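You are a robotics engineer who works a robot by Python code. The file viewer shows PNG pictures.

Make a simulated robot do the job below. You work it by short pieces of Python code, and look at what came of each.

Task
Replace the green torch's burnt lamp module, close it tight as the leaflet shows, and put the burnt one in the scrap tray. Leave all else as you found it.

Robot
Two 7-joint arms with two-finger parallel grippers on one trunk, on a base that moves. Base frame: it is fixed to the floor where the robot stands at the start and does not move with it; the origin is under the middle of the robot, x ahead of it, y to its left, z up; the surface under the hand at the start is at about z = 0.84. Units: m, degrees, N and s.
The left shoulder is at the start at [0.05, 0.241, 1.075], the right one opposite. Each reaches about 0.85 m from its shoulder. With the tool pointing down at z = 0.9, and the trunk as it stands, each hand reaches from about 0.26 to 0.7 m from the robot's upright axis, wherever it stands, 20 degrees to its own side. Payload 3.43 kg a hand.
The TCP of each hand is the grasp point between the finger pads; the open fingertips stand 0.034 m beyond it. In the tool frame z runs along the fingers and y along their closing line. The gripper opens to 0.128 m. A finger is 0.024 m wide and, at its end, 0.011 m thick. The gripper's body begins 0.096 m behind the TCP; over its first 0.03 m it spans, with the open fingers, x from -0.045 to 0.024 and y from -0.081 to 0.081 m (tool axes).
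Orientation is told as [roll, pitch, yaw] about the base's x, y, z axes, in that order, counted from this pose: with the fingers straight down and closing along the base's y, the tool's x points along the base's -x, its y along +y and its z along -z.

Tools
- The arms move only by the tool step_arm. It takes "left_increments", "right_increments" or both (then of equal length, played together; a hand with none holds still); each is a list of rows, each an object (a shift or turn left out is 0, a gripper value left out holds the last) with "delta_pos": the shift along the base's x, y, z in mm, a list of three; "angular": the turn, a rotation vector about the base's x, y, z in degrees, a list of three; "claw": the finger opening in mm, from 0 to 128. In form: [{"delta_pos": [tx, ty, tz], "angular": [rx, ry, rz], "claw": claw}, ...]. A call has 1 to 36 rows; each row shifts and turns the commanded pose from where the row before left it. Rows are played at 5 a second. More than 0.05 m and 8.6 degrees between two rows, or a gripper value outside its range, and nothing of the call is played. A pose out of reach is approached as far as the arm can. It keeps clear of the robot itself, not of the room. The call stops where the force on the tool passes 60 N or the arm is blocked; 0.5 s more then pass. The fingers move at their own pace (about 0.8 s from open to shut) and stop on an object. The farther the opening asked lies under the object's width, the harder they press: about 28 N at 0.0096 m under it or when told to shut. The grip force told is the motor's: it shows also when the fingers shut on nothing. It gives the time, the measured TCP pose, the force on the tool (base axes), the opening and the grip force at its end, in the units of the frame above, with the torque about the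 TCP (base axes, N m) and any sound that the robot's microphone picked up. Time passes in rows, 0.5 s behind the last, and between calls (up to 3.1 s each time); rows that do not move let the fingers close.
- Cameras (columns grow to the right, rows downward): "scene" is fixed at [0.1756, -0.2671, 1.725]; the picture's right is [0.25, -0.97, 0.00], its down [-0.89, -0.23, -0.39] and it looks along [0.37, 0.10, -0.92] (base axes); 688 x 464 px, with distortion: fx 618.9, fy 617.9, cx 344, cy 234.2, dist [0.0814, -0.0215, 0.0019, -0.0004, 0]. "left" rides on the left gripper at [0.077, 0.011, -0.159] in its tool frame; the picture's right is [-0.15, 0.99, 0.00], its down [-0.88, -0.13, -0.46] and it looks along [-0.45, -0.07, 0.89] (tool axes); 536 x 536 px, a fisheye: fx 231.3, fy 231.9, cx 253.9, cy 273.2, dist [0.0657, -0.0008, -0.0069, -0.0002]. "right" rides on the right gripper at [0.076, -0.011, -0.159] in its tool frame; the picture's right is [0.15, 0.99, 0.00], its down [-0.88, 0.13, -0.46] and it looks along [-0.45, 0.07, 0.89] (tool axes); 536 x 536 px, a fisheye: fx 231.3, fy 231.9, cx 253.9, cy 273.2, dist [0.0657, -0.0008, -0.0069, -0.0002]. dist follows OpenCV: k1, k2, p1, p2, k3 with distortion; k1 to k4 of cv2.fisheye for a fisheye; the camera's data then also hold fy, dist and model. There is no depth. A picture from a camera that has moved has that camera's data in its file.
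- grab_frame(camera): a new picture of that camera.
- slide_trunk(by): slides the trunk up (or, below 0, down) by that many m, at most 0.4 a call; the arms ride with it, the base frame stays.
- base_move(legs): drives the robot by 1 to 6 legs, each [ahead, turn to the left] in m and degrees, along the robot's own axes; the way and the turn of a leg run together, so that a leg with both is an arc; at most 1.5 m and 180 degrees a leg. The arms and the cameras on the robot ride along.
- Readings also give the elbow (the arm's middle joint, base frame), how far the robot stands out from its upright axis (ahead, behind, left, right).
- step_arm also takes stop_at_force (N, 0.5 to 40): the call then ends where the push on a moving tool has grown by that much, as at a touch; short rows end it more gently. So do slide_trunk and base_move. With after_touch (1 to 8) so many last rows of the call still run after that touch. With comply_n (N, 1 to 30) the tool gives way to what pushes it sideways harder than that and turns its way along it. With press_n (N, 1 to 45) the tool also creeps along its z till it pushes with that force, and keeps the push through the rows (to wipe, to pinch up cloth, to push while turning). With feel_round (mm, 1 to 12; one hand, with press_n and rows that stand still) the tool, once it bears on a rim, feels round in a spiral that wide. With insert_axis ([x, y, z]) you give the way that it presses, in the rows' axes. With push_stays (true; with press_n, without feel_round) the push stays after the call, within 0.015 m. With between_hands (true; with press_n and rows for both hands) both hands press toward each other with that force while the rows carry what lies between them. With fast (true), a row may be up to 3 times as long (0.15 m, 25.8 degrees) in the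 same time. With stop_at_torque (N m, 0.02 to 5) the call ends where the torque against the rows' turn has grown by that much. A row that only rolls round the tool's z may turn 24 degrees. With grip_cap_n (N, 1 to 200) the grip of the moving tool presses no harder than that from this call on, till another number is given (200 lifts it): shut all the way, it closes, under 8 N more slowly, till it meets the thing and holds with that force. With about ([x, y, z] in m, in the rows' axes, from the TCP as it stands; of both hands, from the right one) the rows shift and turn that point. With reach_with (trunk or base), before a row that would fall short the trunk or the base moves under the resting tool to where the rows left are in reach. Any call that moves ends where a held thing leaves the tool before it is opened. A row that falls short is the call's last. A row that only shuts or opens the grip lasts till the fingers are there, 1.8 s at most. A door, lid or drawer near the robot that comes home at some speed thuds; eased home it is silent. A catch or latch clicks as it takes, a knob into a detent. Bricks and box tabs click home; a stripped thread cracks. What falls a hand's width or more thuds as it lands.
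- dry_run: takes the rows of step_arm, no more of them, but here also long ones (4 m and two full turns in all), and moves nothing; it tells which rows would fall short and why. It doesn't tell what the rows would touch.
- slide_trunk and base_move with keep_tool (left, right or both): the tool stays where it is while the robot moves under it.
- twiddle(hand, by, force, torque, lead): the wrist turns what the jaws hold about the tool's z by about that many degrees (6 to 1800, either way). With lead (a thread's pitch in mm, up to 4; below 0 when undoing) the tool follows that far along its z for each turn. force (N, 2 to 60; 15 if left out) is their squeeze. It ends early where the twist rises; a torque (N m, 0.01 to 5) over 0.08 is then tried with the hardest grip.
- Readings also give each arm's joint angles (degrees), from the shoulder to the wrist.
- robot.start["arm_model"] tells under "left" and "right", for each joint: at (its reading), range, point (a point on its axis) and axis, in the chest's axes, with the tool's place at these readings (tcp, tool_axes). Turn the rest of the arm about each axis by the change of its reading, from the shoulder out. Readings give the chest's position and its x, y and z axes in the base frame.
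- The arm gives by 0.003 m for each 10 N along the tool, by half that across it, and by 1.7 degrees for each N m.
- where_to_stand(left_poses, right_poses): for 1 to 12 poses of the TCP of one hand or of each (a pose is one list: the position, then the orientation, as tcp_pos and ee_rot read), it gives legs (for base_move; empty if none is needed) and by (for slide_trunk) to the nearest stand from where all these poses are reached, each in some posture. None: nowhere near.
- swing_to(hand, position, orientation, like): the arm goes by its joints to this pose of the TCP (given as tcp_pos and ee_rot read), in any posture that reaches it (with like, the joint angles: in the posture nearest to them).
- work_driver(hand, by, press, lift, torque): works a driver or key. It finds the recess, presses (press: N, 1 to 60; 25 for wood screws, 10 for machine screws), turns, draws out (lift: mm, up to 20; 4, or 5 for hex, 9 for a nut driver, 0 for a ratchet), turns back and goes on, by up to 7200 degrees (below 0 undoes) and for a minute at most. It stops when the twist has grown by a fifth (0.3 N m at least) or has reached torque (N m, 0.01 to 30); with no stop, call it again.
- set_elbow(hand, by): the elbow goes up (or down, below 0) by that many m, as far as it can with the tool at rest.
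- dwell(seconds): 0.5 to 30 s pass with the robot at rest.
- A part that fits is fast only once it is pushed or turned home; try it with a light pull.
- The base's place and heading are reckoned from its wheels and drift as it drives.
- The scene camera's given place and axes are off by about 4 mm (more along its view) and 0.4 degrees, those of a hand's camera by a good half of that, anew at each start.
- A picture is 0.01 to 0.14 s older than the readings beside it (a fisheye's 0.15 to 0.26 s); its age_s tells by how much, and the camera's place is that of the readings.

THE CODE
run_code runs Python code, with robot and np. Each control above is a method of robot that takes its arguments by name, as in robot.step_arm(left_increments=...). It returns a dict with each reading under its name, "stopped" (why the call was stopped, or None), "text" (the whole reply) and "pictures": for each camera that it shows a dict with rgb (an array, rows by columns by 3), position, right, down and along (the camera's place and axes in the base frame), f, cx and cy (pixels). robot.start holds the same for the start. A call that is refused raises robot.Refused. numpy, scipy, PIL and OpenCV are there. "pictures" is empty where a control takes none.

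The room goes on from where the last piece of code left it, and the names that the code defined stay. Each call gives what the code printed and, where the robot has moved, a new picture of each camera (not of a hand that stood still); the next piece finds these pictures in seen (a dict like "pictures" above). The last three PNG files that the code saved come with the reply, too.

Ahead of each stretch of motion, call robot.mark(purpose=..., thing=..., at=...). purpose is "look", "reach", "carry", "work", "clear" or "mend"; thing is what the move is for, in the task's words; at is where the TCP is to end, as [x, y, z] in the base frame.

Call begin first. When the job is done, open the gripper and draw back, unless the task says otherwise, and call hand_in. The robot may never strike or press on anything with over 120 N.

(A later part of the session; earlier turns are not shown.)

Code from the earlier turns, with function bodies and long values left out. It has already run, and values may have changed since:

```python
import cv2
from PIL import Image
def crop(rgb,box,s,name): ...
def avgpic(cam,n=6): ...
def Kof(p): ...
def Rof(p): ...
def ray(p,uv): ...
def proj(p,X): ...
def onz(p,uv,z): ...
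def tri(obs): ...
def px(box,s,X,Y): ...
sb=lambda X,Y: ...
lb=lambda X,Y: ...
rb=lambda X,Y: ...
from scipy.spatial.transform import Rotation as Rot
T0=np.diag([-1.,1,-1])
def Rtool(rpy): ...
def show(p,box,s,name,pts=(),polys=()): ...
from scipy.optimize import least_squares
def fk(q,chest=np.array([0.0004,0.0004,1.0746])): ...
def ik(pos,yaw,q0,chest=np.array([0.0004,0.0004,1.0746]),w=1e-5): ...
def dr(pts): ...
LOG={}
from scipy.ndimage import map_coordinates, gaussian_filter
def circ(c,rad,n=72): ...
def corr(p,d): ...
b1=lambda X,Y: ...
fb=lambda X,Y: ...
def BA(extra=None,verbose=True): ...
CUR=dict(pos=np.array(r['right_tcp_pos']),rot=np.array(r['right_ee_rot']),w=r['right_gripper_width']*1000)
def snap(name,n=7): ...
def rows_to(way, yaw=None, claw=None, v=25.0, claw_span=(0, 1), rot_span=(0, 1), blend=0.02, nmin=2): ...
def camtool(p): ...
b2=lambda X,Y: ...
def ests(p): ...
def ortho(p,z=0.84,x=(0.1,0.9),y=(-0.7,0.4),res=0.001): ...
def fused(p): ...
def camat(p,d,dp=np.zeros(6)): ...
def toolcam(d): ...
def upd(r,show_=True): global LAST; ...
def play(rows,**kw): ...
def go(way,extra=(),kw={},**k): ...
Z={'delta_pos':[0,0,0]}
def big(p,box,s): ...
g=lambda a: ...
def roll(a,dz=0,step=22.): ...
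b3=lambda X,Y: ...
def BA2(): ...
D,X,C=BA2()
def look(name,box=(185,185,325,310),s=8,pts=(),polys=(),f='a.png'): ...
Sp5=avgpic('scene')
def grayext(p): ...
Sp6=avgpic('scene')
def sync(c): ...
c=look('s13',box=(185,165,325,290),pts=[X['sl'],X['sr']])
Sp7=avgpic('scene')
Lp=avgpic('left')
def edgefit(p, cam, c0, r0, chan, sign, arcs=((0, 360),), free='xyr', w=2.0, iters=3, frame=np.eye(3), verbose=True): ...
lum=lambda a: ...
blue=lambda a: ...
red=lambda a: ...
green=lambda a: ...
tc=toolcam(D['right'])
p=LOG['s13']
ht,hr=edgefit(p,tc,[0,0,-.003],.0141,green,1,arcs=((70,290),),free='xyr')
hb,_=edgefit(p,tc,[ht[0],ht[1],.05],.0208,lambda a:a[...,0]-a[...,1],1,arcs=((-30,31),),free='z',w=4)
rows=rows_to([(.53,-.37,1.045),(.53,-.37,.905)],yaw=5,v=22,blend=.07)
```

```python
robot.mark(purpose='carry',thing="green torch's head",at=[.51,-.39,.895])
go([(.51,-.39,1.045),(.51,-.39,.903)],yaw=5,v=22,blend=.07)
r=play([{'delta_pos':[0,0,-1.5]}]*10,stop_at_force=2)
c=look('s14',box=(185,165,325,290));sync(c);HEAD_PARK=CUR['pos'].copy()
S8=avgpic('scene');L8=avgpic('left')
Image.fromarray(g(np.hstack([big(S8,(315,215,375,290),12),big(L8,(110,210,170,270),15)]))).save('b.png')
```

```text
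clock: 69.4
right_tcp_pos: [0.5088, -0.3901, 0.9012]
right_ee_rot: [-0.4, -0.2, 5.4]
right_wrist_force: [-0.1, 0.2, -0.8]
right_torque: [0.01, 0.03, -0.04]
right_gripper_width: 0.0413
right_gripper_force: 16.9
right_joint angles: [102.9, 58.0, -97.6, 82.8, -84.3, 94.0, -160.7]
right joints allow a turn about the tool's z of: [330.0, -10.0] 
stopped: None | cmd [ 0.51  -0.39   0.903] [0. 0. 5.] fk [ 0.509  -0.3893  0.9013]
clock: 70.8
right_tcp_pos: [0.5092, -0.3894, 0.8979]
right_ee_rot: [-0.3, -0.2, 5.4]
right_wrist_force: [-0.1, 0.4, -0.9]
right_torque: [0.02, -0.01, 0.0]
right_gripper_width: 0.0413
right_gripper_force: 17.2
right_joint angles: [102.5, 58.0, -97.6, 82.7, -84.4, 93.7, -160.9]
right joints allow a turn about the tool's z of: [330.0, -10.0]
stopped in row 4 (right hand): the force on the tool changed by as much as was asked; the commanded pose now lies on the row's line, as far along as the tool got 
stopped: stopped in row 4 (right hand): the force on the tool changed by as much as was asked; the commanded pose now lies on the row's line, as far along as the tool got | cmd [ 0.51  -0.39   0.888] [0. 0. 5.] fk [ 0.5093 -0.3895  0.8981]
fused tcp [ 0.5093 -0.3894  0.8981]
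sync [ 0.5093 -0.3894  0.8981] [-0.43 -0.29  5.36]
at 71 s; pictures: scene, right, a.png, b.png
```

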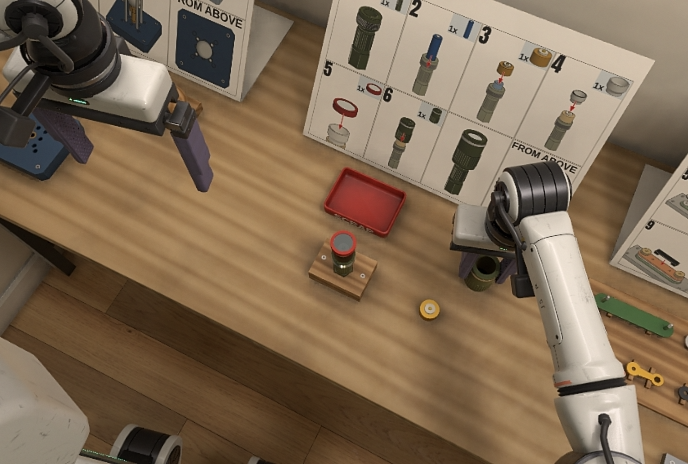

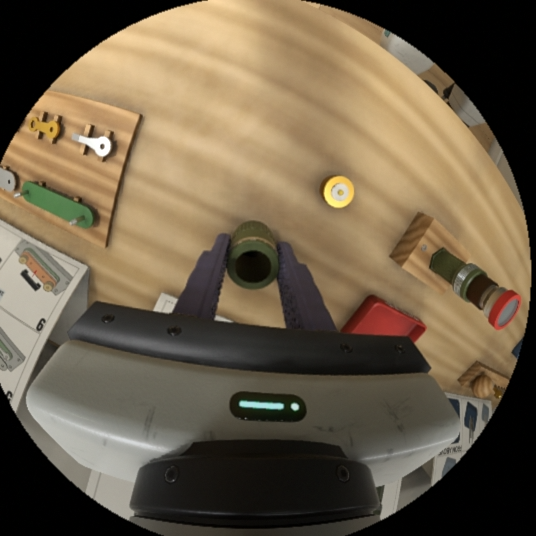

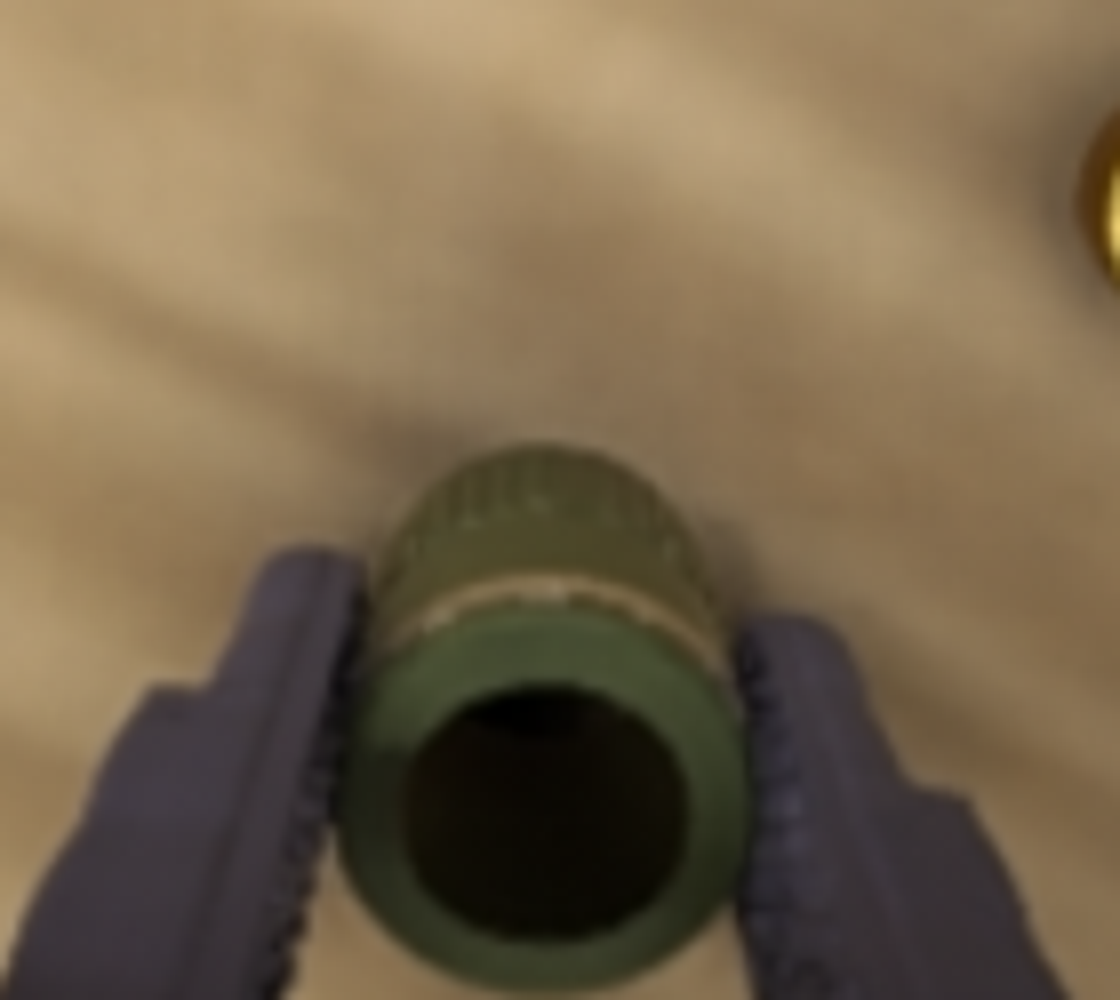

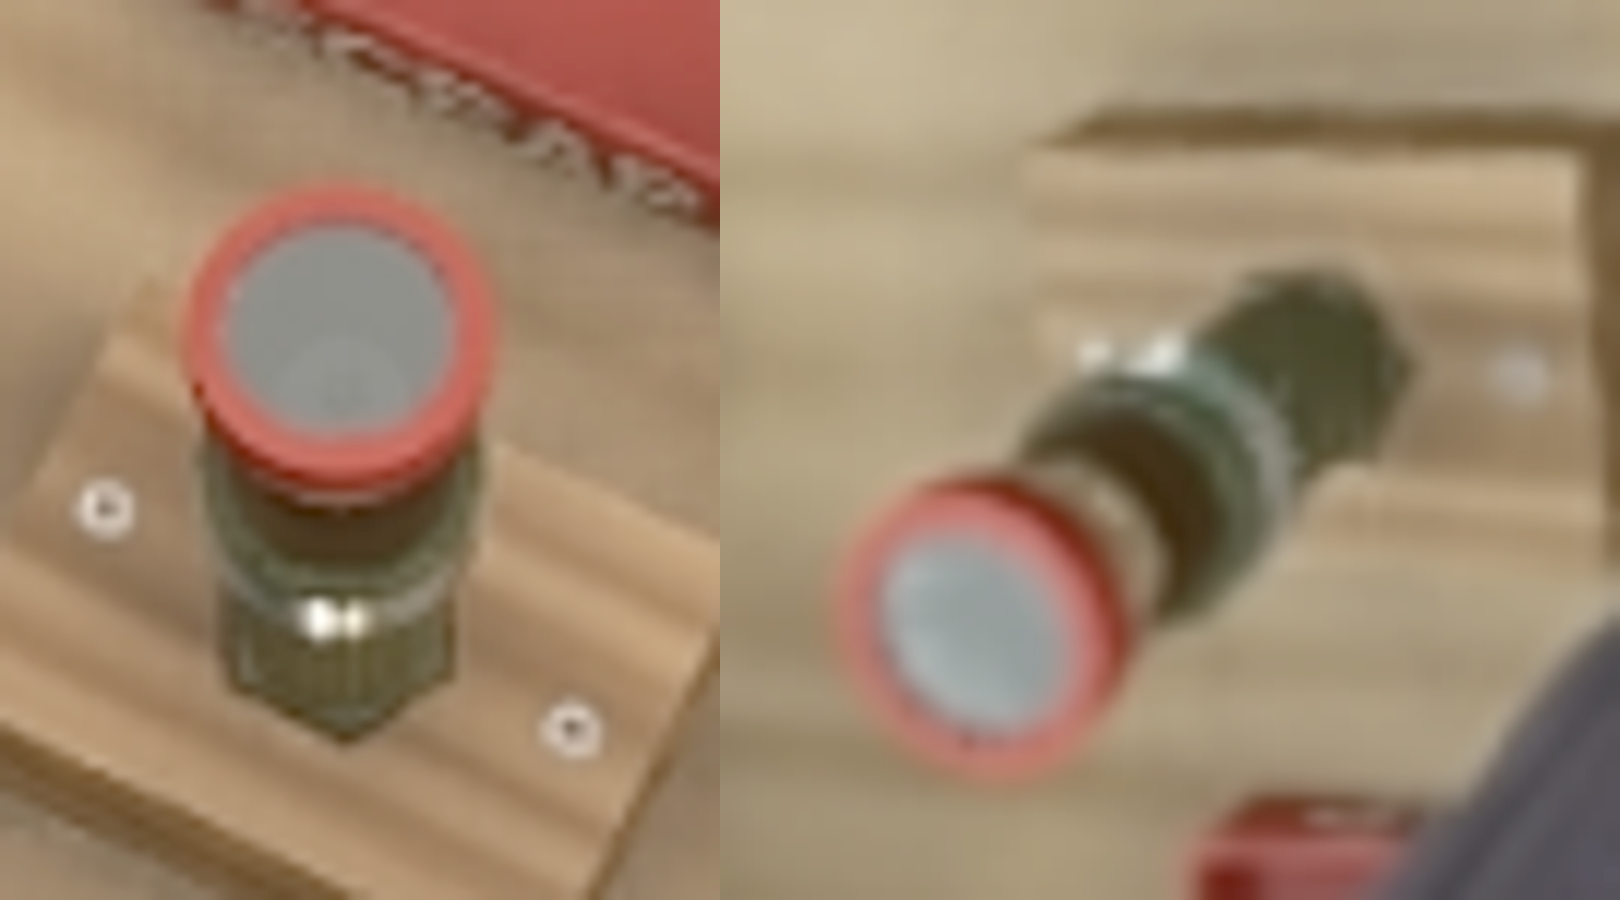

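```python
def virt(cam,target,half=0.05,N=1000,up=(0,0,1)):
    d=np.array(target)-cam['position'];L=np.linalg.norm(d);d/=L
    rt=np.cross(d,up);rt/=np.linalg.norm(rt);dn=np.cross(d,rt);f=N/2*L/half
    v=dict(position=cam['position'],right=rt,down=dn,along=d,f=f,fy=f,cx=N/2,cy=N/2,dist=np.zeros(5),model='radial')
    n=N//10+1;u,w=np.meshgrid(np.linspace(0,N,n),np.linspace(0,N,n))
    G=cam['position']+d+((u-N/2)/f)[...,None]*rt+((w-N/2)/f)[...,None]*dn
    uv=proj(cam,G.reshape(-1,3)).reshape(n,n,2);yy,xx=np.mgrid[0:N,0:N]/10.
    U=map_coordinates(uv[...,0],[yy,xx],order=1);V=map_coordinates(uv[...,1],[yy,xx],order=1)
    v['rgb']=np.stack([map_coordinates(cam['rgb'][...,k].astype(float),[V,U],order=3) for k in range(3)],2).clip(0,255).astype(np.uint8);return v
def draw(v,polys=(),pts=(),gam=True):
    im=np.ascontiguousarray(g(v['rgb']) if gam else v['rgb'].copy())
    for pl in polys: cv2.polylines(im,[np.round(proj(v,pl)*16).astype(np.int32)],True,(0,255,255),1,cv2.LINE_AA,4)
    for q in pts: cv2.drawMarker(im,tuple(int(round(x)) for x in proj(v,q)),(0,255,255),cv2.MARKER_CROSS,12,1)
    return im
c14=c
v=virt(c14,(.4671,-.191,.925),half=.07,N=1100)
Image.fromarray(draw(v,pts=[X['sr'],X['c2'],X['c3']]+[(.4671,-.191,z) for z in np.arange(.90,.971,.01)])).save('a.png')
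v2=virt(c14,X['led'],half=.025,N=800);Image.fromarray(draw(v2,pts=[X['led']],gam=False)).save('b.png')
cs=corr(S8,D['scene']);cl=corr(L8,D['left'])
print(tri([(cs,px((315,215),12,341,325)),(cl,px((110,210),15,978-720,635))]))
```

```text
(array([ 0.4670068 , -0.19123257,  0.96602935]), [array([ 0.1, -0.2]), array([-0. , -0.1])])
at 71 s; pictures: a.png, b.png
```

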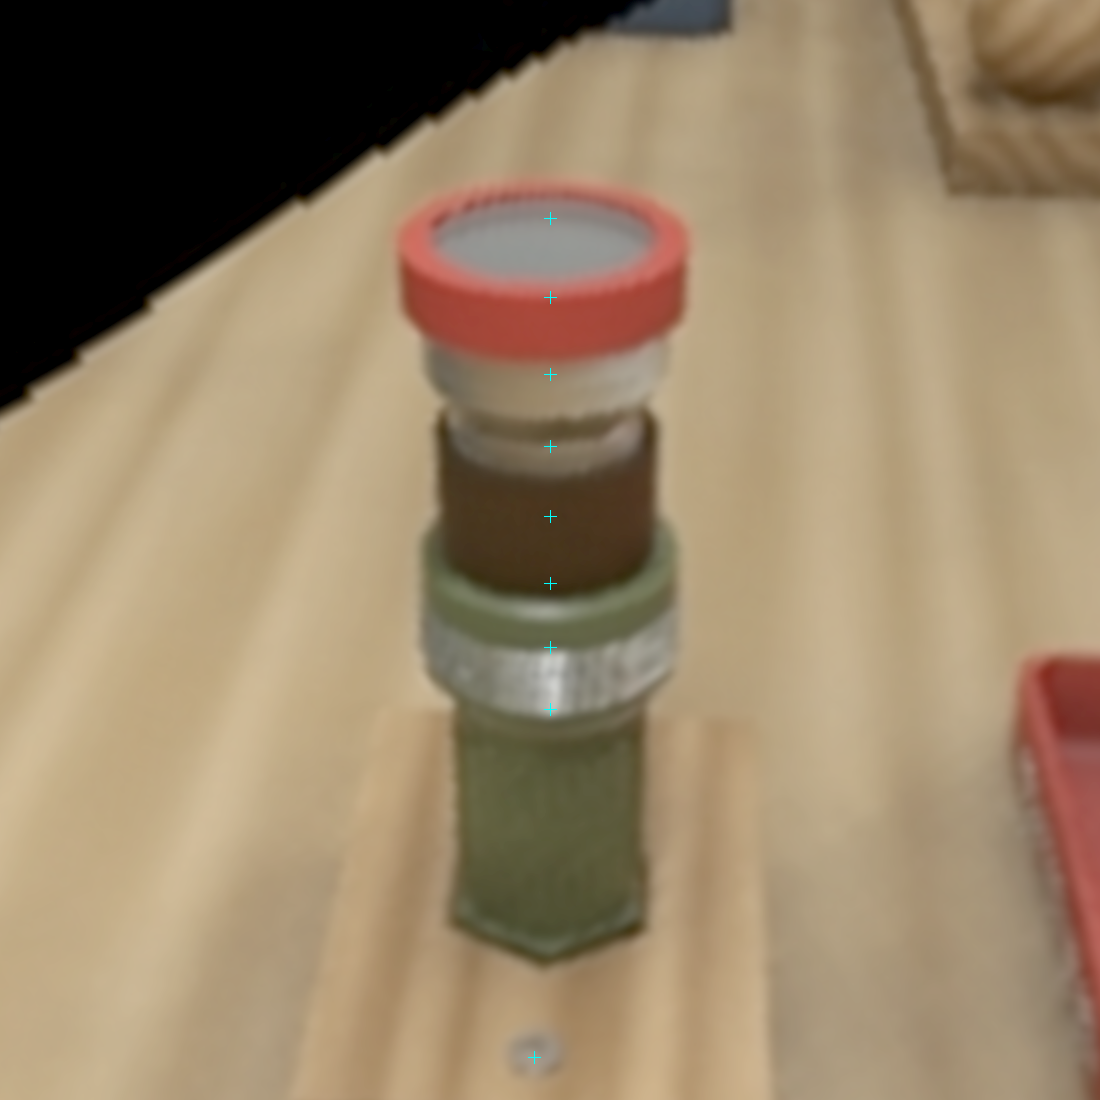

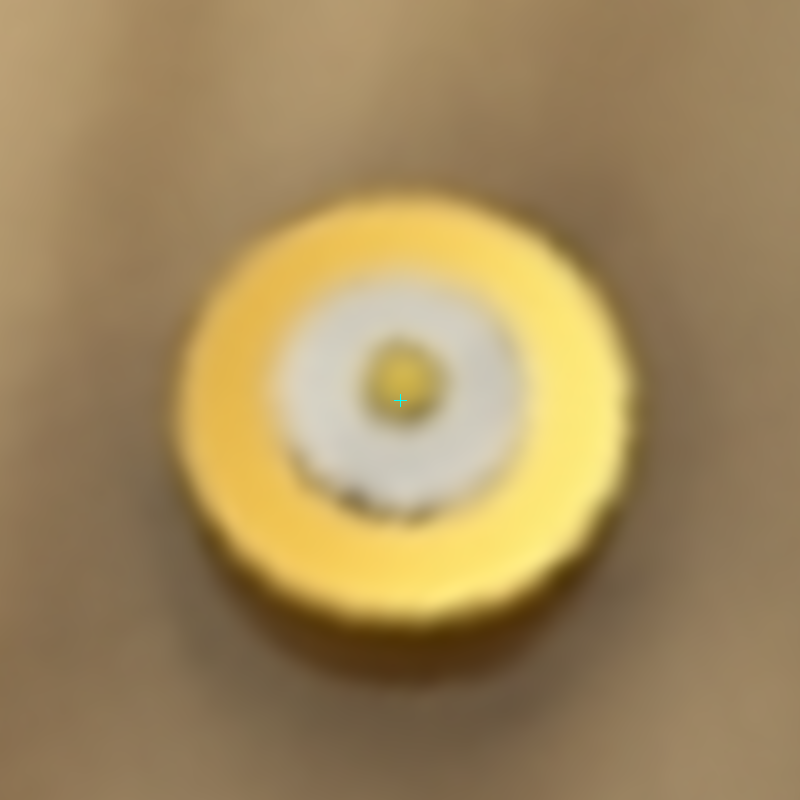

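```python
AX=np.array([.4667,-.1912])
def rayv(v,uv):
    d=v['along']+(uv[0]-v['cx'])/v['f']*v['right']+(uv[1]-v['cy'])/v['f']*v['down'];return d/np.linalg.norm(d)
def onplane(v,uv,ax,off=0):
    n=np.r_[v['along'][:2],0];n/=np.linalg.norm(n);d=rayv(v,uv)
    return v['position']+d*(((np.r_[ax,0]-v['position'])@n-off)/(d@n))
for n,a,b in [('lens',(399,245),(690,245)),('refl',(424,350),(668,350)),('refl low',(448,425),(643,425)),('mod',(435,435),(659,435)),('body',(422,560),(678,560))]:
    A,B=onplane(v,a,AX),onplane(v,b,AX);print(n,'dia',np.linalg.norm(A-B).round(4),((A+B)/2).round(4))
for n,y,rr in [('lens top far',183,-.0172),('lens top',295,.0172),('lens bottom',361,.0172),('refl cyl bottom',420,.0148),('refl bottom',476,.012),('mod bottom',594,.014),('body top',612,.0165),('thread top',655,.0167),('thread bot',715,.0167)]:
    print(n,onplane(v,(546,y),AX,rr).round(4))
for n,y,rr in [('top near',628,.014),('top far',188,-.014),('bottom',690,.014),('boss near',508,.0078)]:
    print(n,onplane(v2,(403,y),X['led'][:2],rr).round(4))
print(np.linalg.norm(onplane(v2,(175,405),X['led'][:2])-onplane(v2,(633,405),X['led'][:2])),np.linalg.norm(onplane(v2,(277,390),X['led'][:2])-onplane(v2,(528,390),X['led'][:2])))
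```

```text
lens dia 0.0338 [ 0.4664 -0.1912  0.9668]
refl dia 0.0292 [ 0.4666 -0.1912  0.9533]
refl low dia 0.0239 [ 0.4665 -0.1912  0.9431]
mod dia 0.0275 [ 0.4667 -0.1912  0.9417]
body dia 0.0326 [ 0.4671 -0.1913  0.9237]
lens top far [ 0.4692 -0.1742  0.9677]
lens top [ 0.4641 -0.2082  0.9682]
lens bottom [ 0.464  -0.2082  0.9602]
refl cyl bottom [ 0.4644 -0.2058  0.9516]
refl bottom [ 0.4648 -0.203   0.9427]
mod bottom [ 0.4645 -0.205   0.9275]
body top [ 0.4641 -0.2075  0.9266]
thread top [ 0.4641 -0.2077  0.9205]
thread bot [ 0.4641 -0.2077  0.9115]
top near [ 0.4389 -0.3424  0.8555]
top far [ 0.4407 -0.3144  0.8596]
bottom [ 0.4389 -0.3424  0.842 ]
boss near [ 0.4393 -0.3362  0.8602]
0.028732465058259358 0.015571022638823663
at 71 s; pictures: none, as the robot has not moved
```

```python
robot.mark(purpose='clear',thing="green torch's head",at=[.5093,-.3894,.898])
play([{'delta_pos':[0,0,-.4]},{'claw':52}])
robot.mark(purpose='reach',thing="lens of the green torch",at=[.4667,-.1912,.9945])
go([(.5093,-.3894,1.025),(.4667,-.1912,1.025),(.4667,-.1912,1.007)],yaw=22,claw=44,claw_span=(.5,1),rot_span=(.3,.9),v=24,blend=.065,extra=[Z,Z])
c=look('s15');sync(c);p=LOG['s15']
redn=lambda a:a[...,0]-a[...,1]
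lt,lr=edgefit(p,c,[.4667,-.1912,.967],.017,green,1,arcs=((-60,110),),free='xyr',w=2.5)
li,lir=edgefit(p,c,[.4667,-.1912,.967],.0127,blue,-1,arcs=((110,300),),free='xyr',w=2.5)
show(p,(205,185,305,285),10,'a.png',[proj(c,X['sr'])],[proj(c,circ(lt,lr)),proj(c,circ(li,lir))])
```

```text
clock: 71.6
right_tcp_pos: [0.5094, -0.3894, 0.8978]
right_ee_rot: [-0.5, 0.2, 5.3]
right_wrist_force: [0.6, -0.3, -0.2]
right_torque: [0.0, -0.02, -0.01]
right_gripper_width: 0.0524
right_gripper_force: 0.0
right_joint angles: [102.5, 57.6, -97.7, 82.1, -84.2, 94.1, -161.1]
right joints allow a turn about the tool's z of: [330.0, -10.0] 
stopped: None | cmd [ 0.5093 -0.3894  0.8977] [-0.4 -0.3  5.4] fk [ 0.5094 -0.3895  0.898 ]
clock: 74.9
right_tcp_pos: [0.4679, -0.1908, 1.0089]
right_ee_rot: [0.1, 0.1, 21.6]
right_wrist_force: [-0.8, 0.3, 0.3]
right_mean force: [0.3, 0.55, -0.24]
right_torque: [0.0, 0.01, -0.01]
right_gripper_width: 0.0452
right_gripper_force: 0.0
right_joint angles: [112.2, 38.5, -90.3, 91.6, -71.8, 102.8, -146.4]
right joints allow a turn about the tool's z of: [340.0, -20.0] 
stopped: None | cmd [ 0.4667 -0.1912  1.007 ] [ 0.  0. 22.] fk [ 0.4677 -0.1899  1.0079]
fused tcp [ 0.4678 -0.1902  1.0084]
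sync [ 0.4678 -0.1902  1.0084] [ 0.16  0.08 21.61]
fit [ 0.4657 -0.1914  0.967 ] 0.01695 rms px 0.1
fit [ 0.466  -0.1912  0.967 ] 0.0136 rms px 0.17
at 75 s; pictures: scene, right, a.png
```

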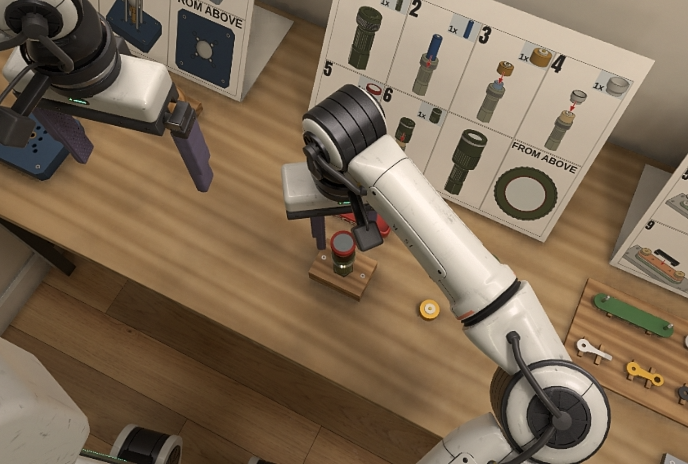

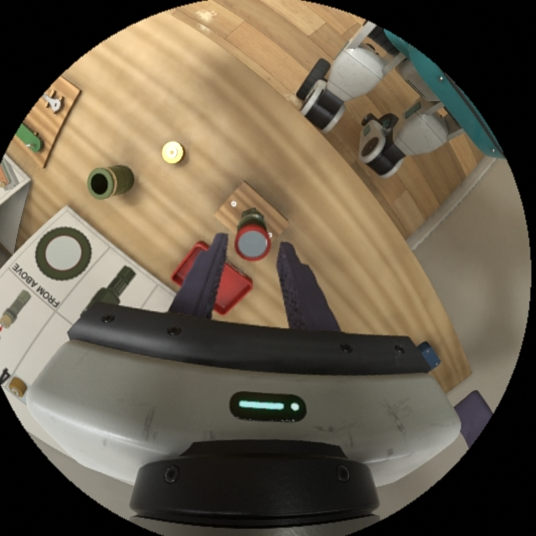

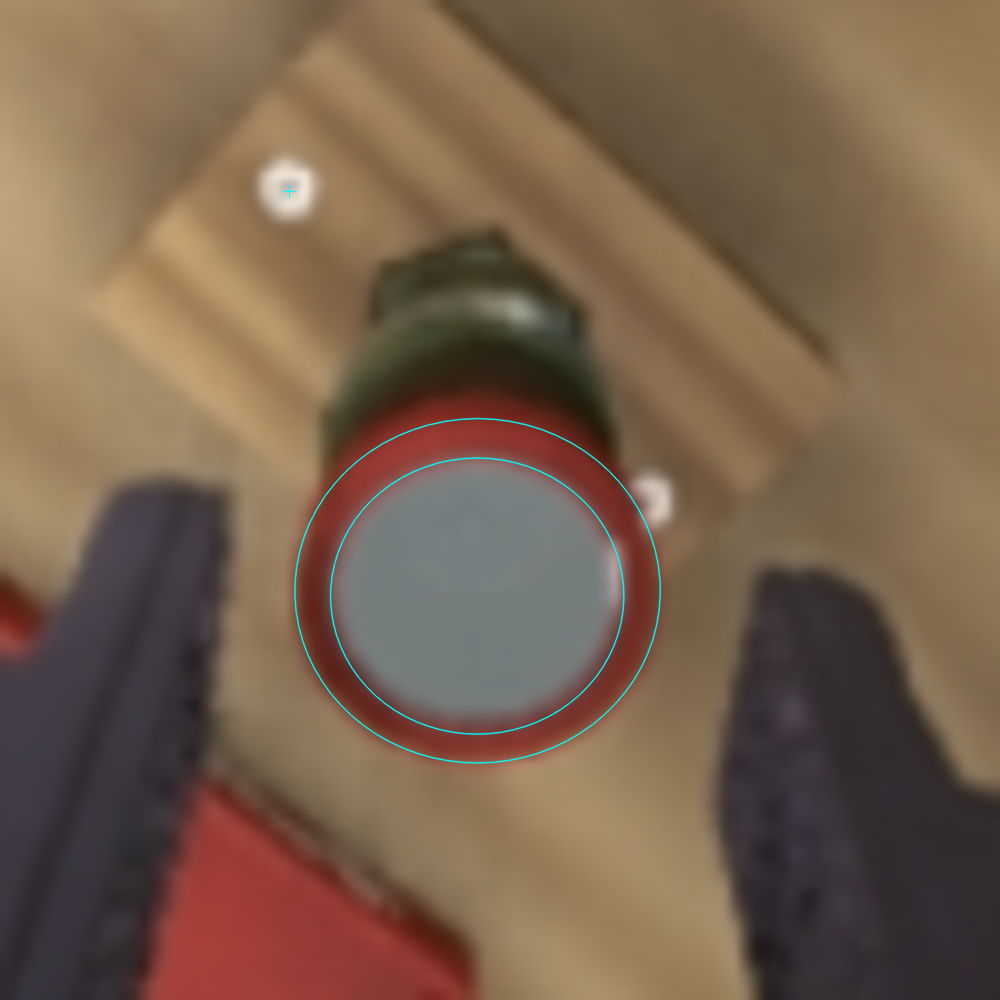

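```python
go([(.4662,-.1912,.9933)],yaw=22,v=5,claw=39,extra=[Z,{'claw':0},Z,Z],kw=dict(grip_cap_n=8))
c=look('s16',box=(205,185,305,285),s=10,pts=[X['sr']]);sync(c);p=LOG['s16'];LENS_PICK=CUR['pos'].copy()
lt,lr=edgefit(p,tc,[0,0,.027],.0128,blue,-1,free='xyr',w=2.5)
def others(tz=.96,f='b.png',ax=(.4667,-.1912),half=.04):
    global SS,LL
    SS=corr(avgpic('scene'),D['scene']);LL=corr(avgpic('left'),D['left'])
    Image.fromarray(np.hstack([draw(virt(k,(ax[0],ax[1],tz),half=half,N=700)) for k in (SS,LL)])).save(f)
others()
```

```text
clock: 77.6
right_tcp_pos: [0.4661, -0.1912, 0.9924]
right_ee_rot: [-0.4, 0.2, 22.1]
right_wrist_force: [0.5, -0.6, -0.7]
right_mean force: [-0.14, -0.11, 0.07]
right_torque: [0.02, 0.02, 0.01]
right_gripper_width: 0.0336
right_gripper_force: 8.0
right_joint angles: [110.8, 39.4, -90.8, 93.9, -73.1, 101.5, -146.1]
right joints allow a turn about the tool's z of: [340.0, -20.0] 
stopped: None | cmd [ 0.4662 -0.1912  0.9933] [ 0.  0. 22.] fk [ 0.4651 -0.1914  0.992 ]
fused tcp [ 0.4654 -0.1917  0.9922]
sync [ 0.4654 -0.1917  0.9922] [-0.39  0.2  22.1 ]
fit [-0.0011  0.0001  0.027 ] 0.01337 rms px 0.14
at 78 s; pictures: scene, right, a.png, b.png
```

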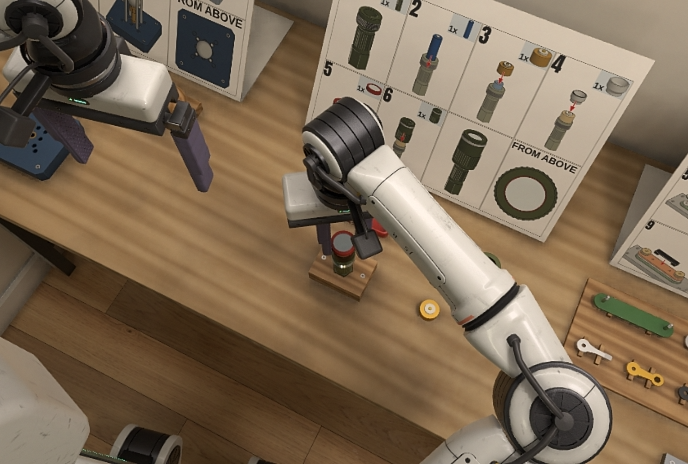

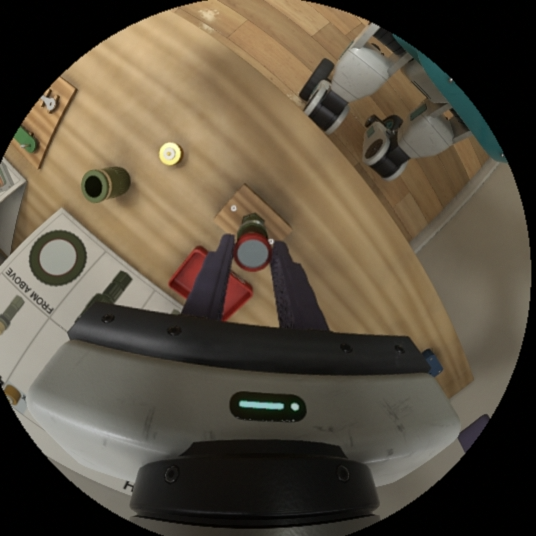

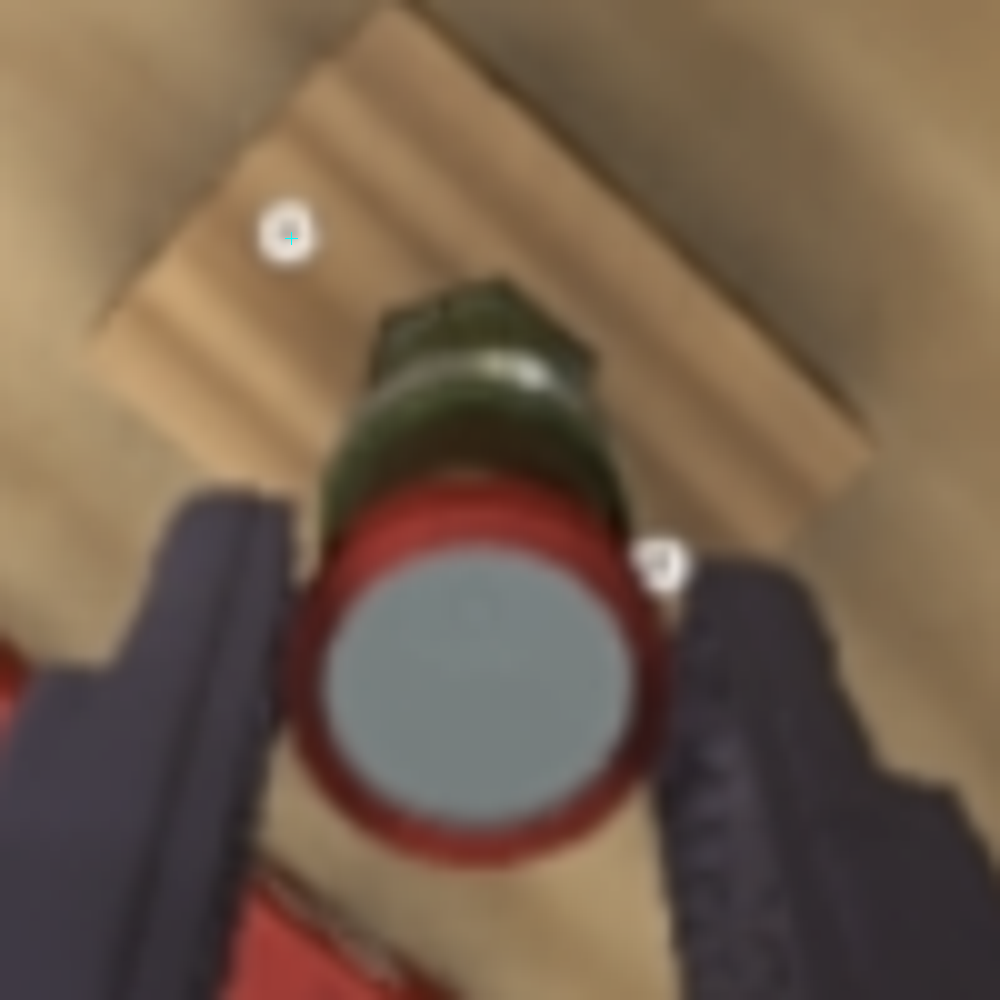

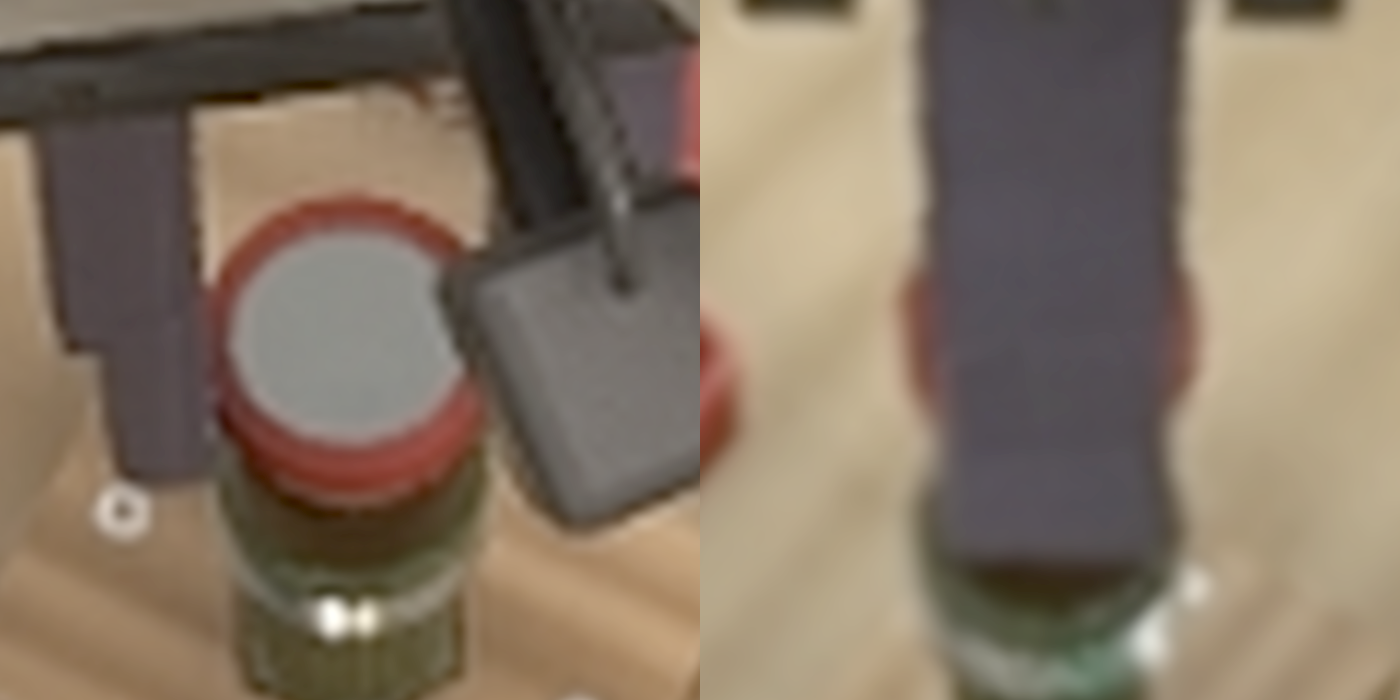

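```python
robot.mark(purpose='carry',thing="lens of the green torch",at=[.385,-.275,.876])
r=play([{'delta_pos':[0,0,3]}]+[{'delta_pos':[0,0,5]}]*4+[Z,Z],stop_at_force=1.5)
c=look('s17',box=(205,185,305,285),s=10,pts=[X['sr']]);sync(c);p=LOG['s17']
lt,lr=edgefit(p,tc,[0,0,.027],.0128,blue,-1,free='xyr',w=2.5)
others(tz=.965,half=.05)
```

```text
clock: 79.2
right_tcp_pos: [0.4657, -0.1929, 1.0151]
right_ee_rot: [-0.4, 0.2, 22.1]
right_wrist_force: [0.1, -0.5, 0.6]
right_mean force: [-0.31, -0.33, 0.28]
right_torque: [0.01, -0.01, -0.02]
right_gripper_width: 0.0336
right_gripper_force: 8.5
right_joint angles: [112.6, 38.5, -89.5, 91.5, -71.8, 104.2, -146.8]
right joints allow a turn about the tool's z of: [340.0, -20.0] 
stopped: None | cmd [ 0.4654 -0.1917  1.0152] [-0.4  0.2 22.1] fk [ 0.4656 -0.1926  1.0151]
fused tcp [ 0.466  -0.1926  1.0153]
sync [ 0.466  -0.1926  1.0153] [-0.38  0.18 22.12]
fit [-0.0009  0.0001  0.027 ] 0.01322 rms px 0.22
at 79 s; pictures: scene, right, a.png, b.png
```

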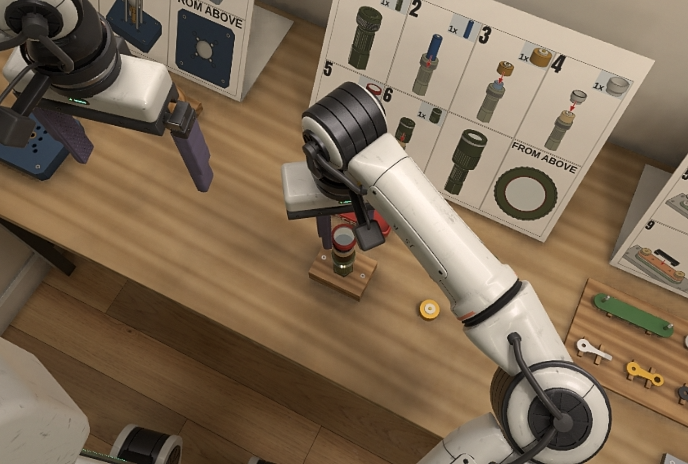

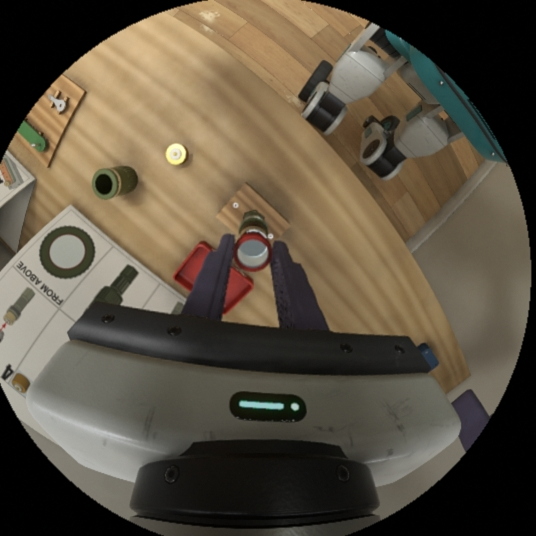

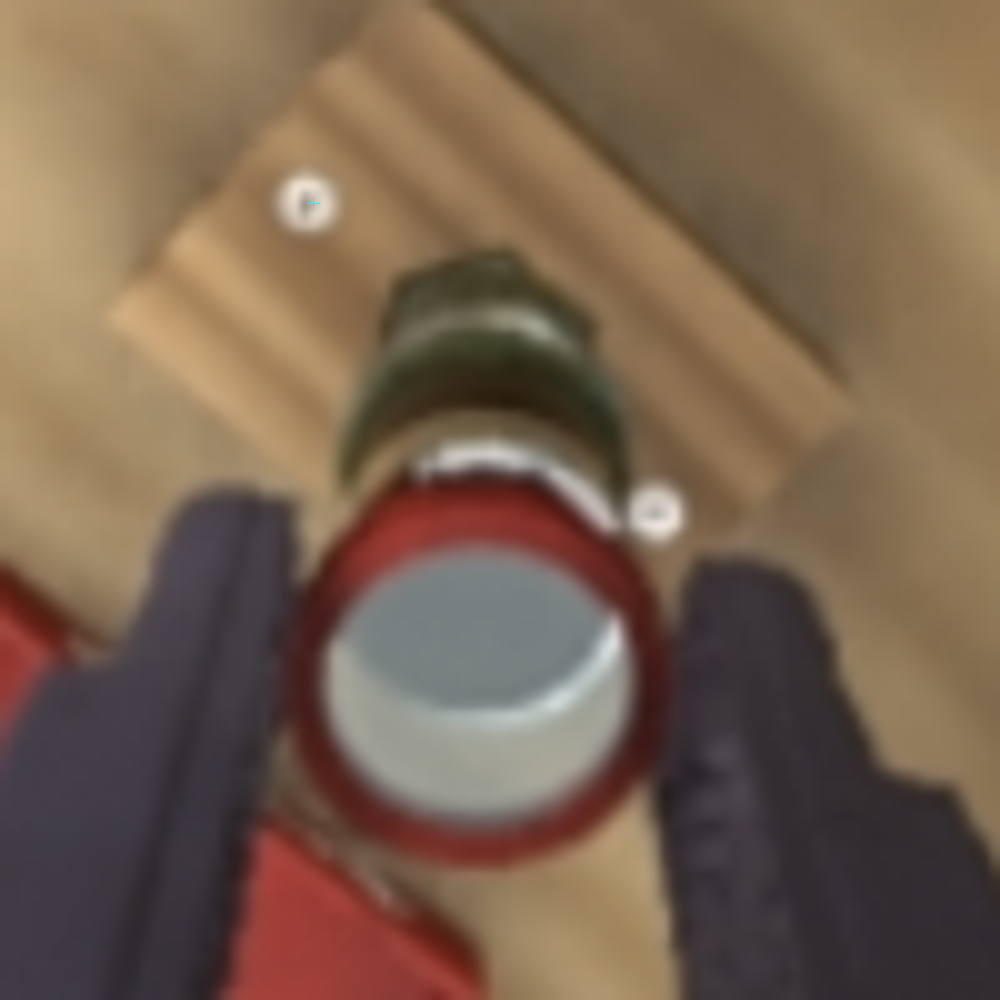

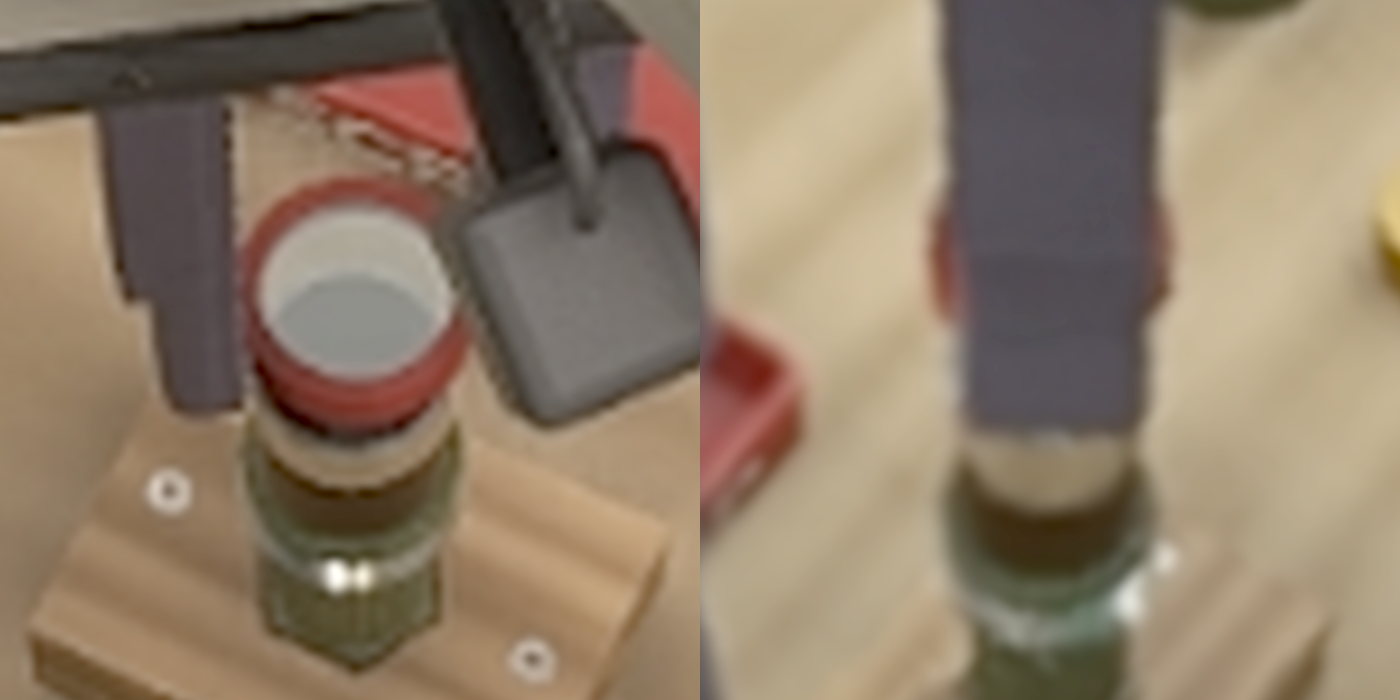

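```python
robot.mark(purpose='carry',thing="lens of the green torch",at=[.515,-.312,.876])
go([(.515,-.312,1.02),(.515,-.312,.883)],yaw=10,v=20,blend=.05,rot_span=(0,.6))
r=play([{'delta_pos':[0,0,-1.5]}]*9,stop_at_force=2)
c=look('s18',box=(205,185,305,285),s=10);sync(c);LENS_PARK=CUR['pos'].copy();p=LOG['s18']
lt,lr=edgefit(p,tc,[0,0,.027],.0128,blue,-1,free='xyr',w=2.5)
v=virt(c,(.4671,-.191,.925),half=.07,N=1100)
Image.fromarray(draw(v,pts=[X['sr'],X['c2'],X['c3']]+[(.4671,-.191,z) for z in np.arange(.90,.971,.01)])).save('c.png')
others()
```

```text
clock: 82.4
right_tcp_pos: [0.5146, -0.3121, 0.8829]
right_ee_rot: [0.4, 0.2, 10.0]
right_wrist_force: [-0.5, -0.8, 0.6]
right_torque: [0.02, -0.06, 0.01]
right_gripper_width: 0.0336
right_gripper_force: 8.1
right_joint angles: [99.2, 50.7, -95.7, 85.9, -83.9, 91.9, -155.1]
right joints allow a turn about the tool's z of: [330.0, -10.0] 
stopped: None | cmd [ 0.515 -0.312  0.883] [ 0.  0. 10.] fk [ 0.5151 -0.3115  0.8831]
clock: 84.5
right_tcp_pos: [0.5162, -0.3124, 0.8749]
right_ee_rot: [0.2, 0.2, 10.0]
right_wrist_force: [-0.6, -0.1, 1.1]
right_torque: [0.0, -0.01, 0.01]
right_gripper_width: 0.0336
right_gripper_force: 7.7
right_joint angles: [98.2, 50.9, -95.9, 86.1, -84.5, 90.9, -155.1]
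right joints allow a turn about the tool's z of: [330.0, -10.0]
stopped in row 8 (right hand): the force on the tool changed by as much as was asked; the commanded pose now lies on the row's line, as far along as the tool got 
stopped: stopped in row 8 (right hand): the force on the tool changed by as much as was asked; the commanded pose now lies on the row's line, as far along as the tool got | cmd [ 0.515  -0.312   0.8695] [ 0.  0. 10.] fk [ 0.5149 -0.3124  0.8737]
fused tcp [ 0.5153 -0.3125  0.8741]
sync [ 0.5153 -0.3125  0.8741] [ 0.26  0.18 10.07]
fit [-0.0011  0.0001  0.027 ] 0.01336 rms px 0.13
at 85 s; pictures: scene, right, a.png, c.png, b.png
```

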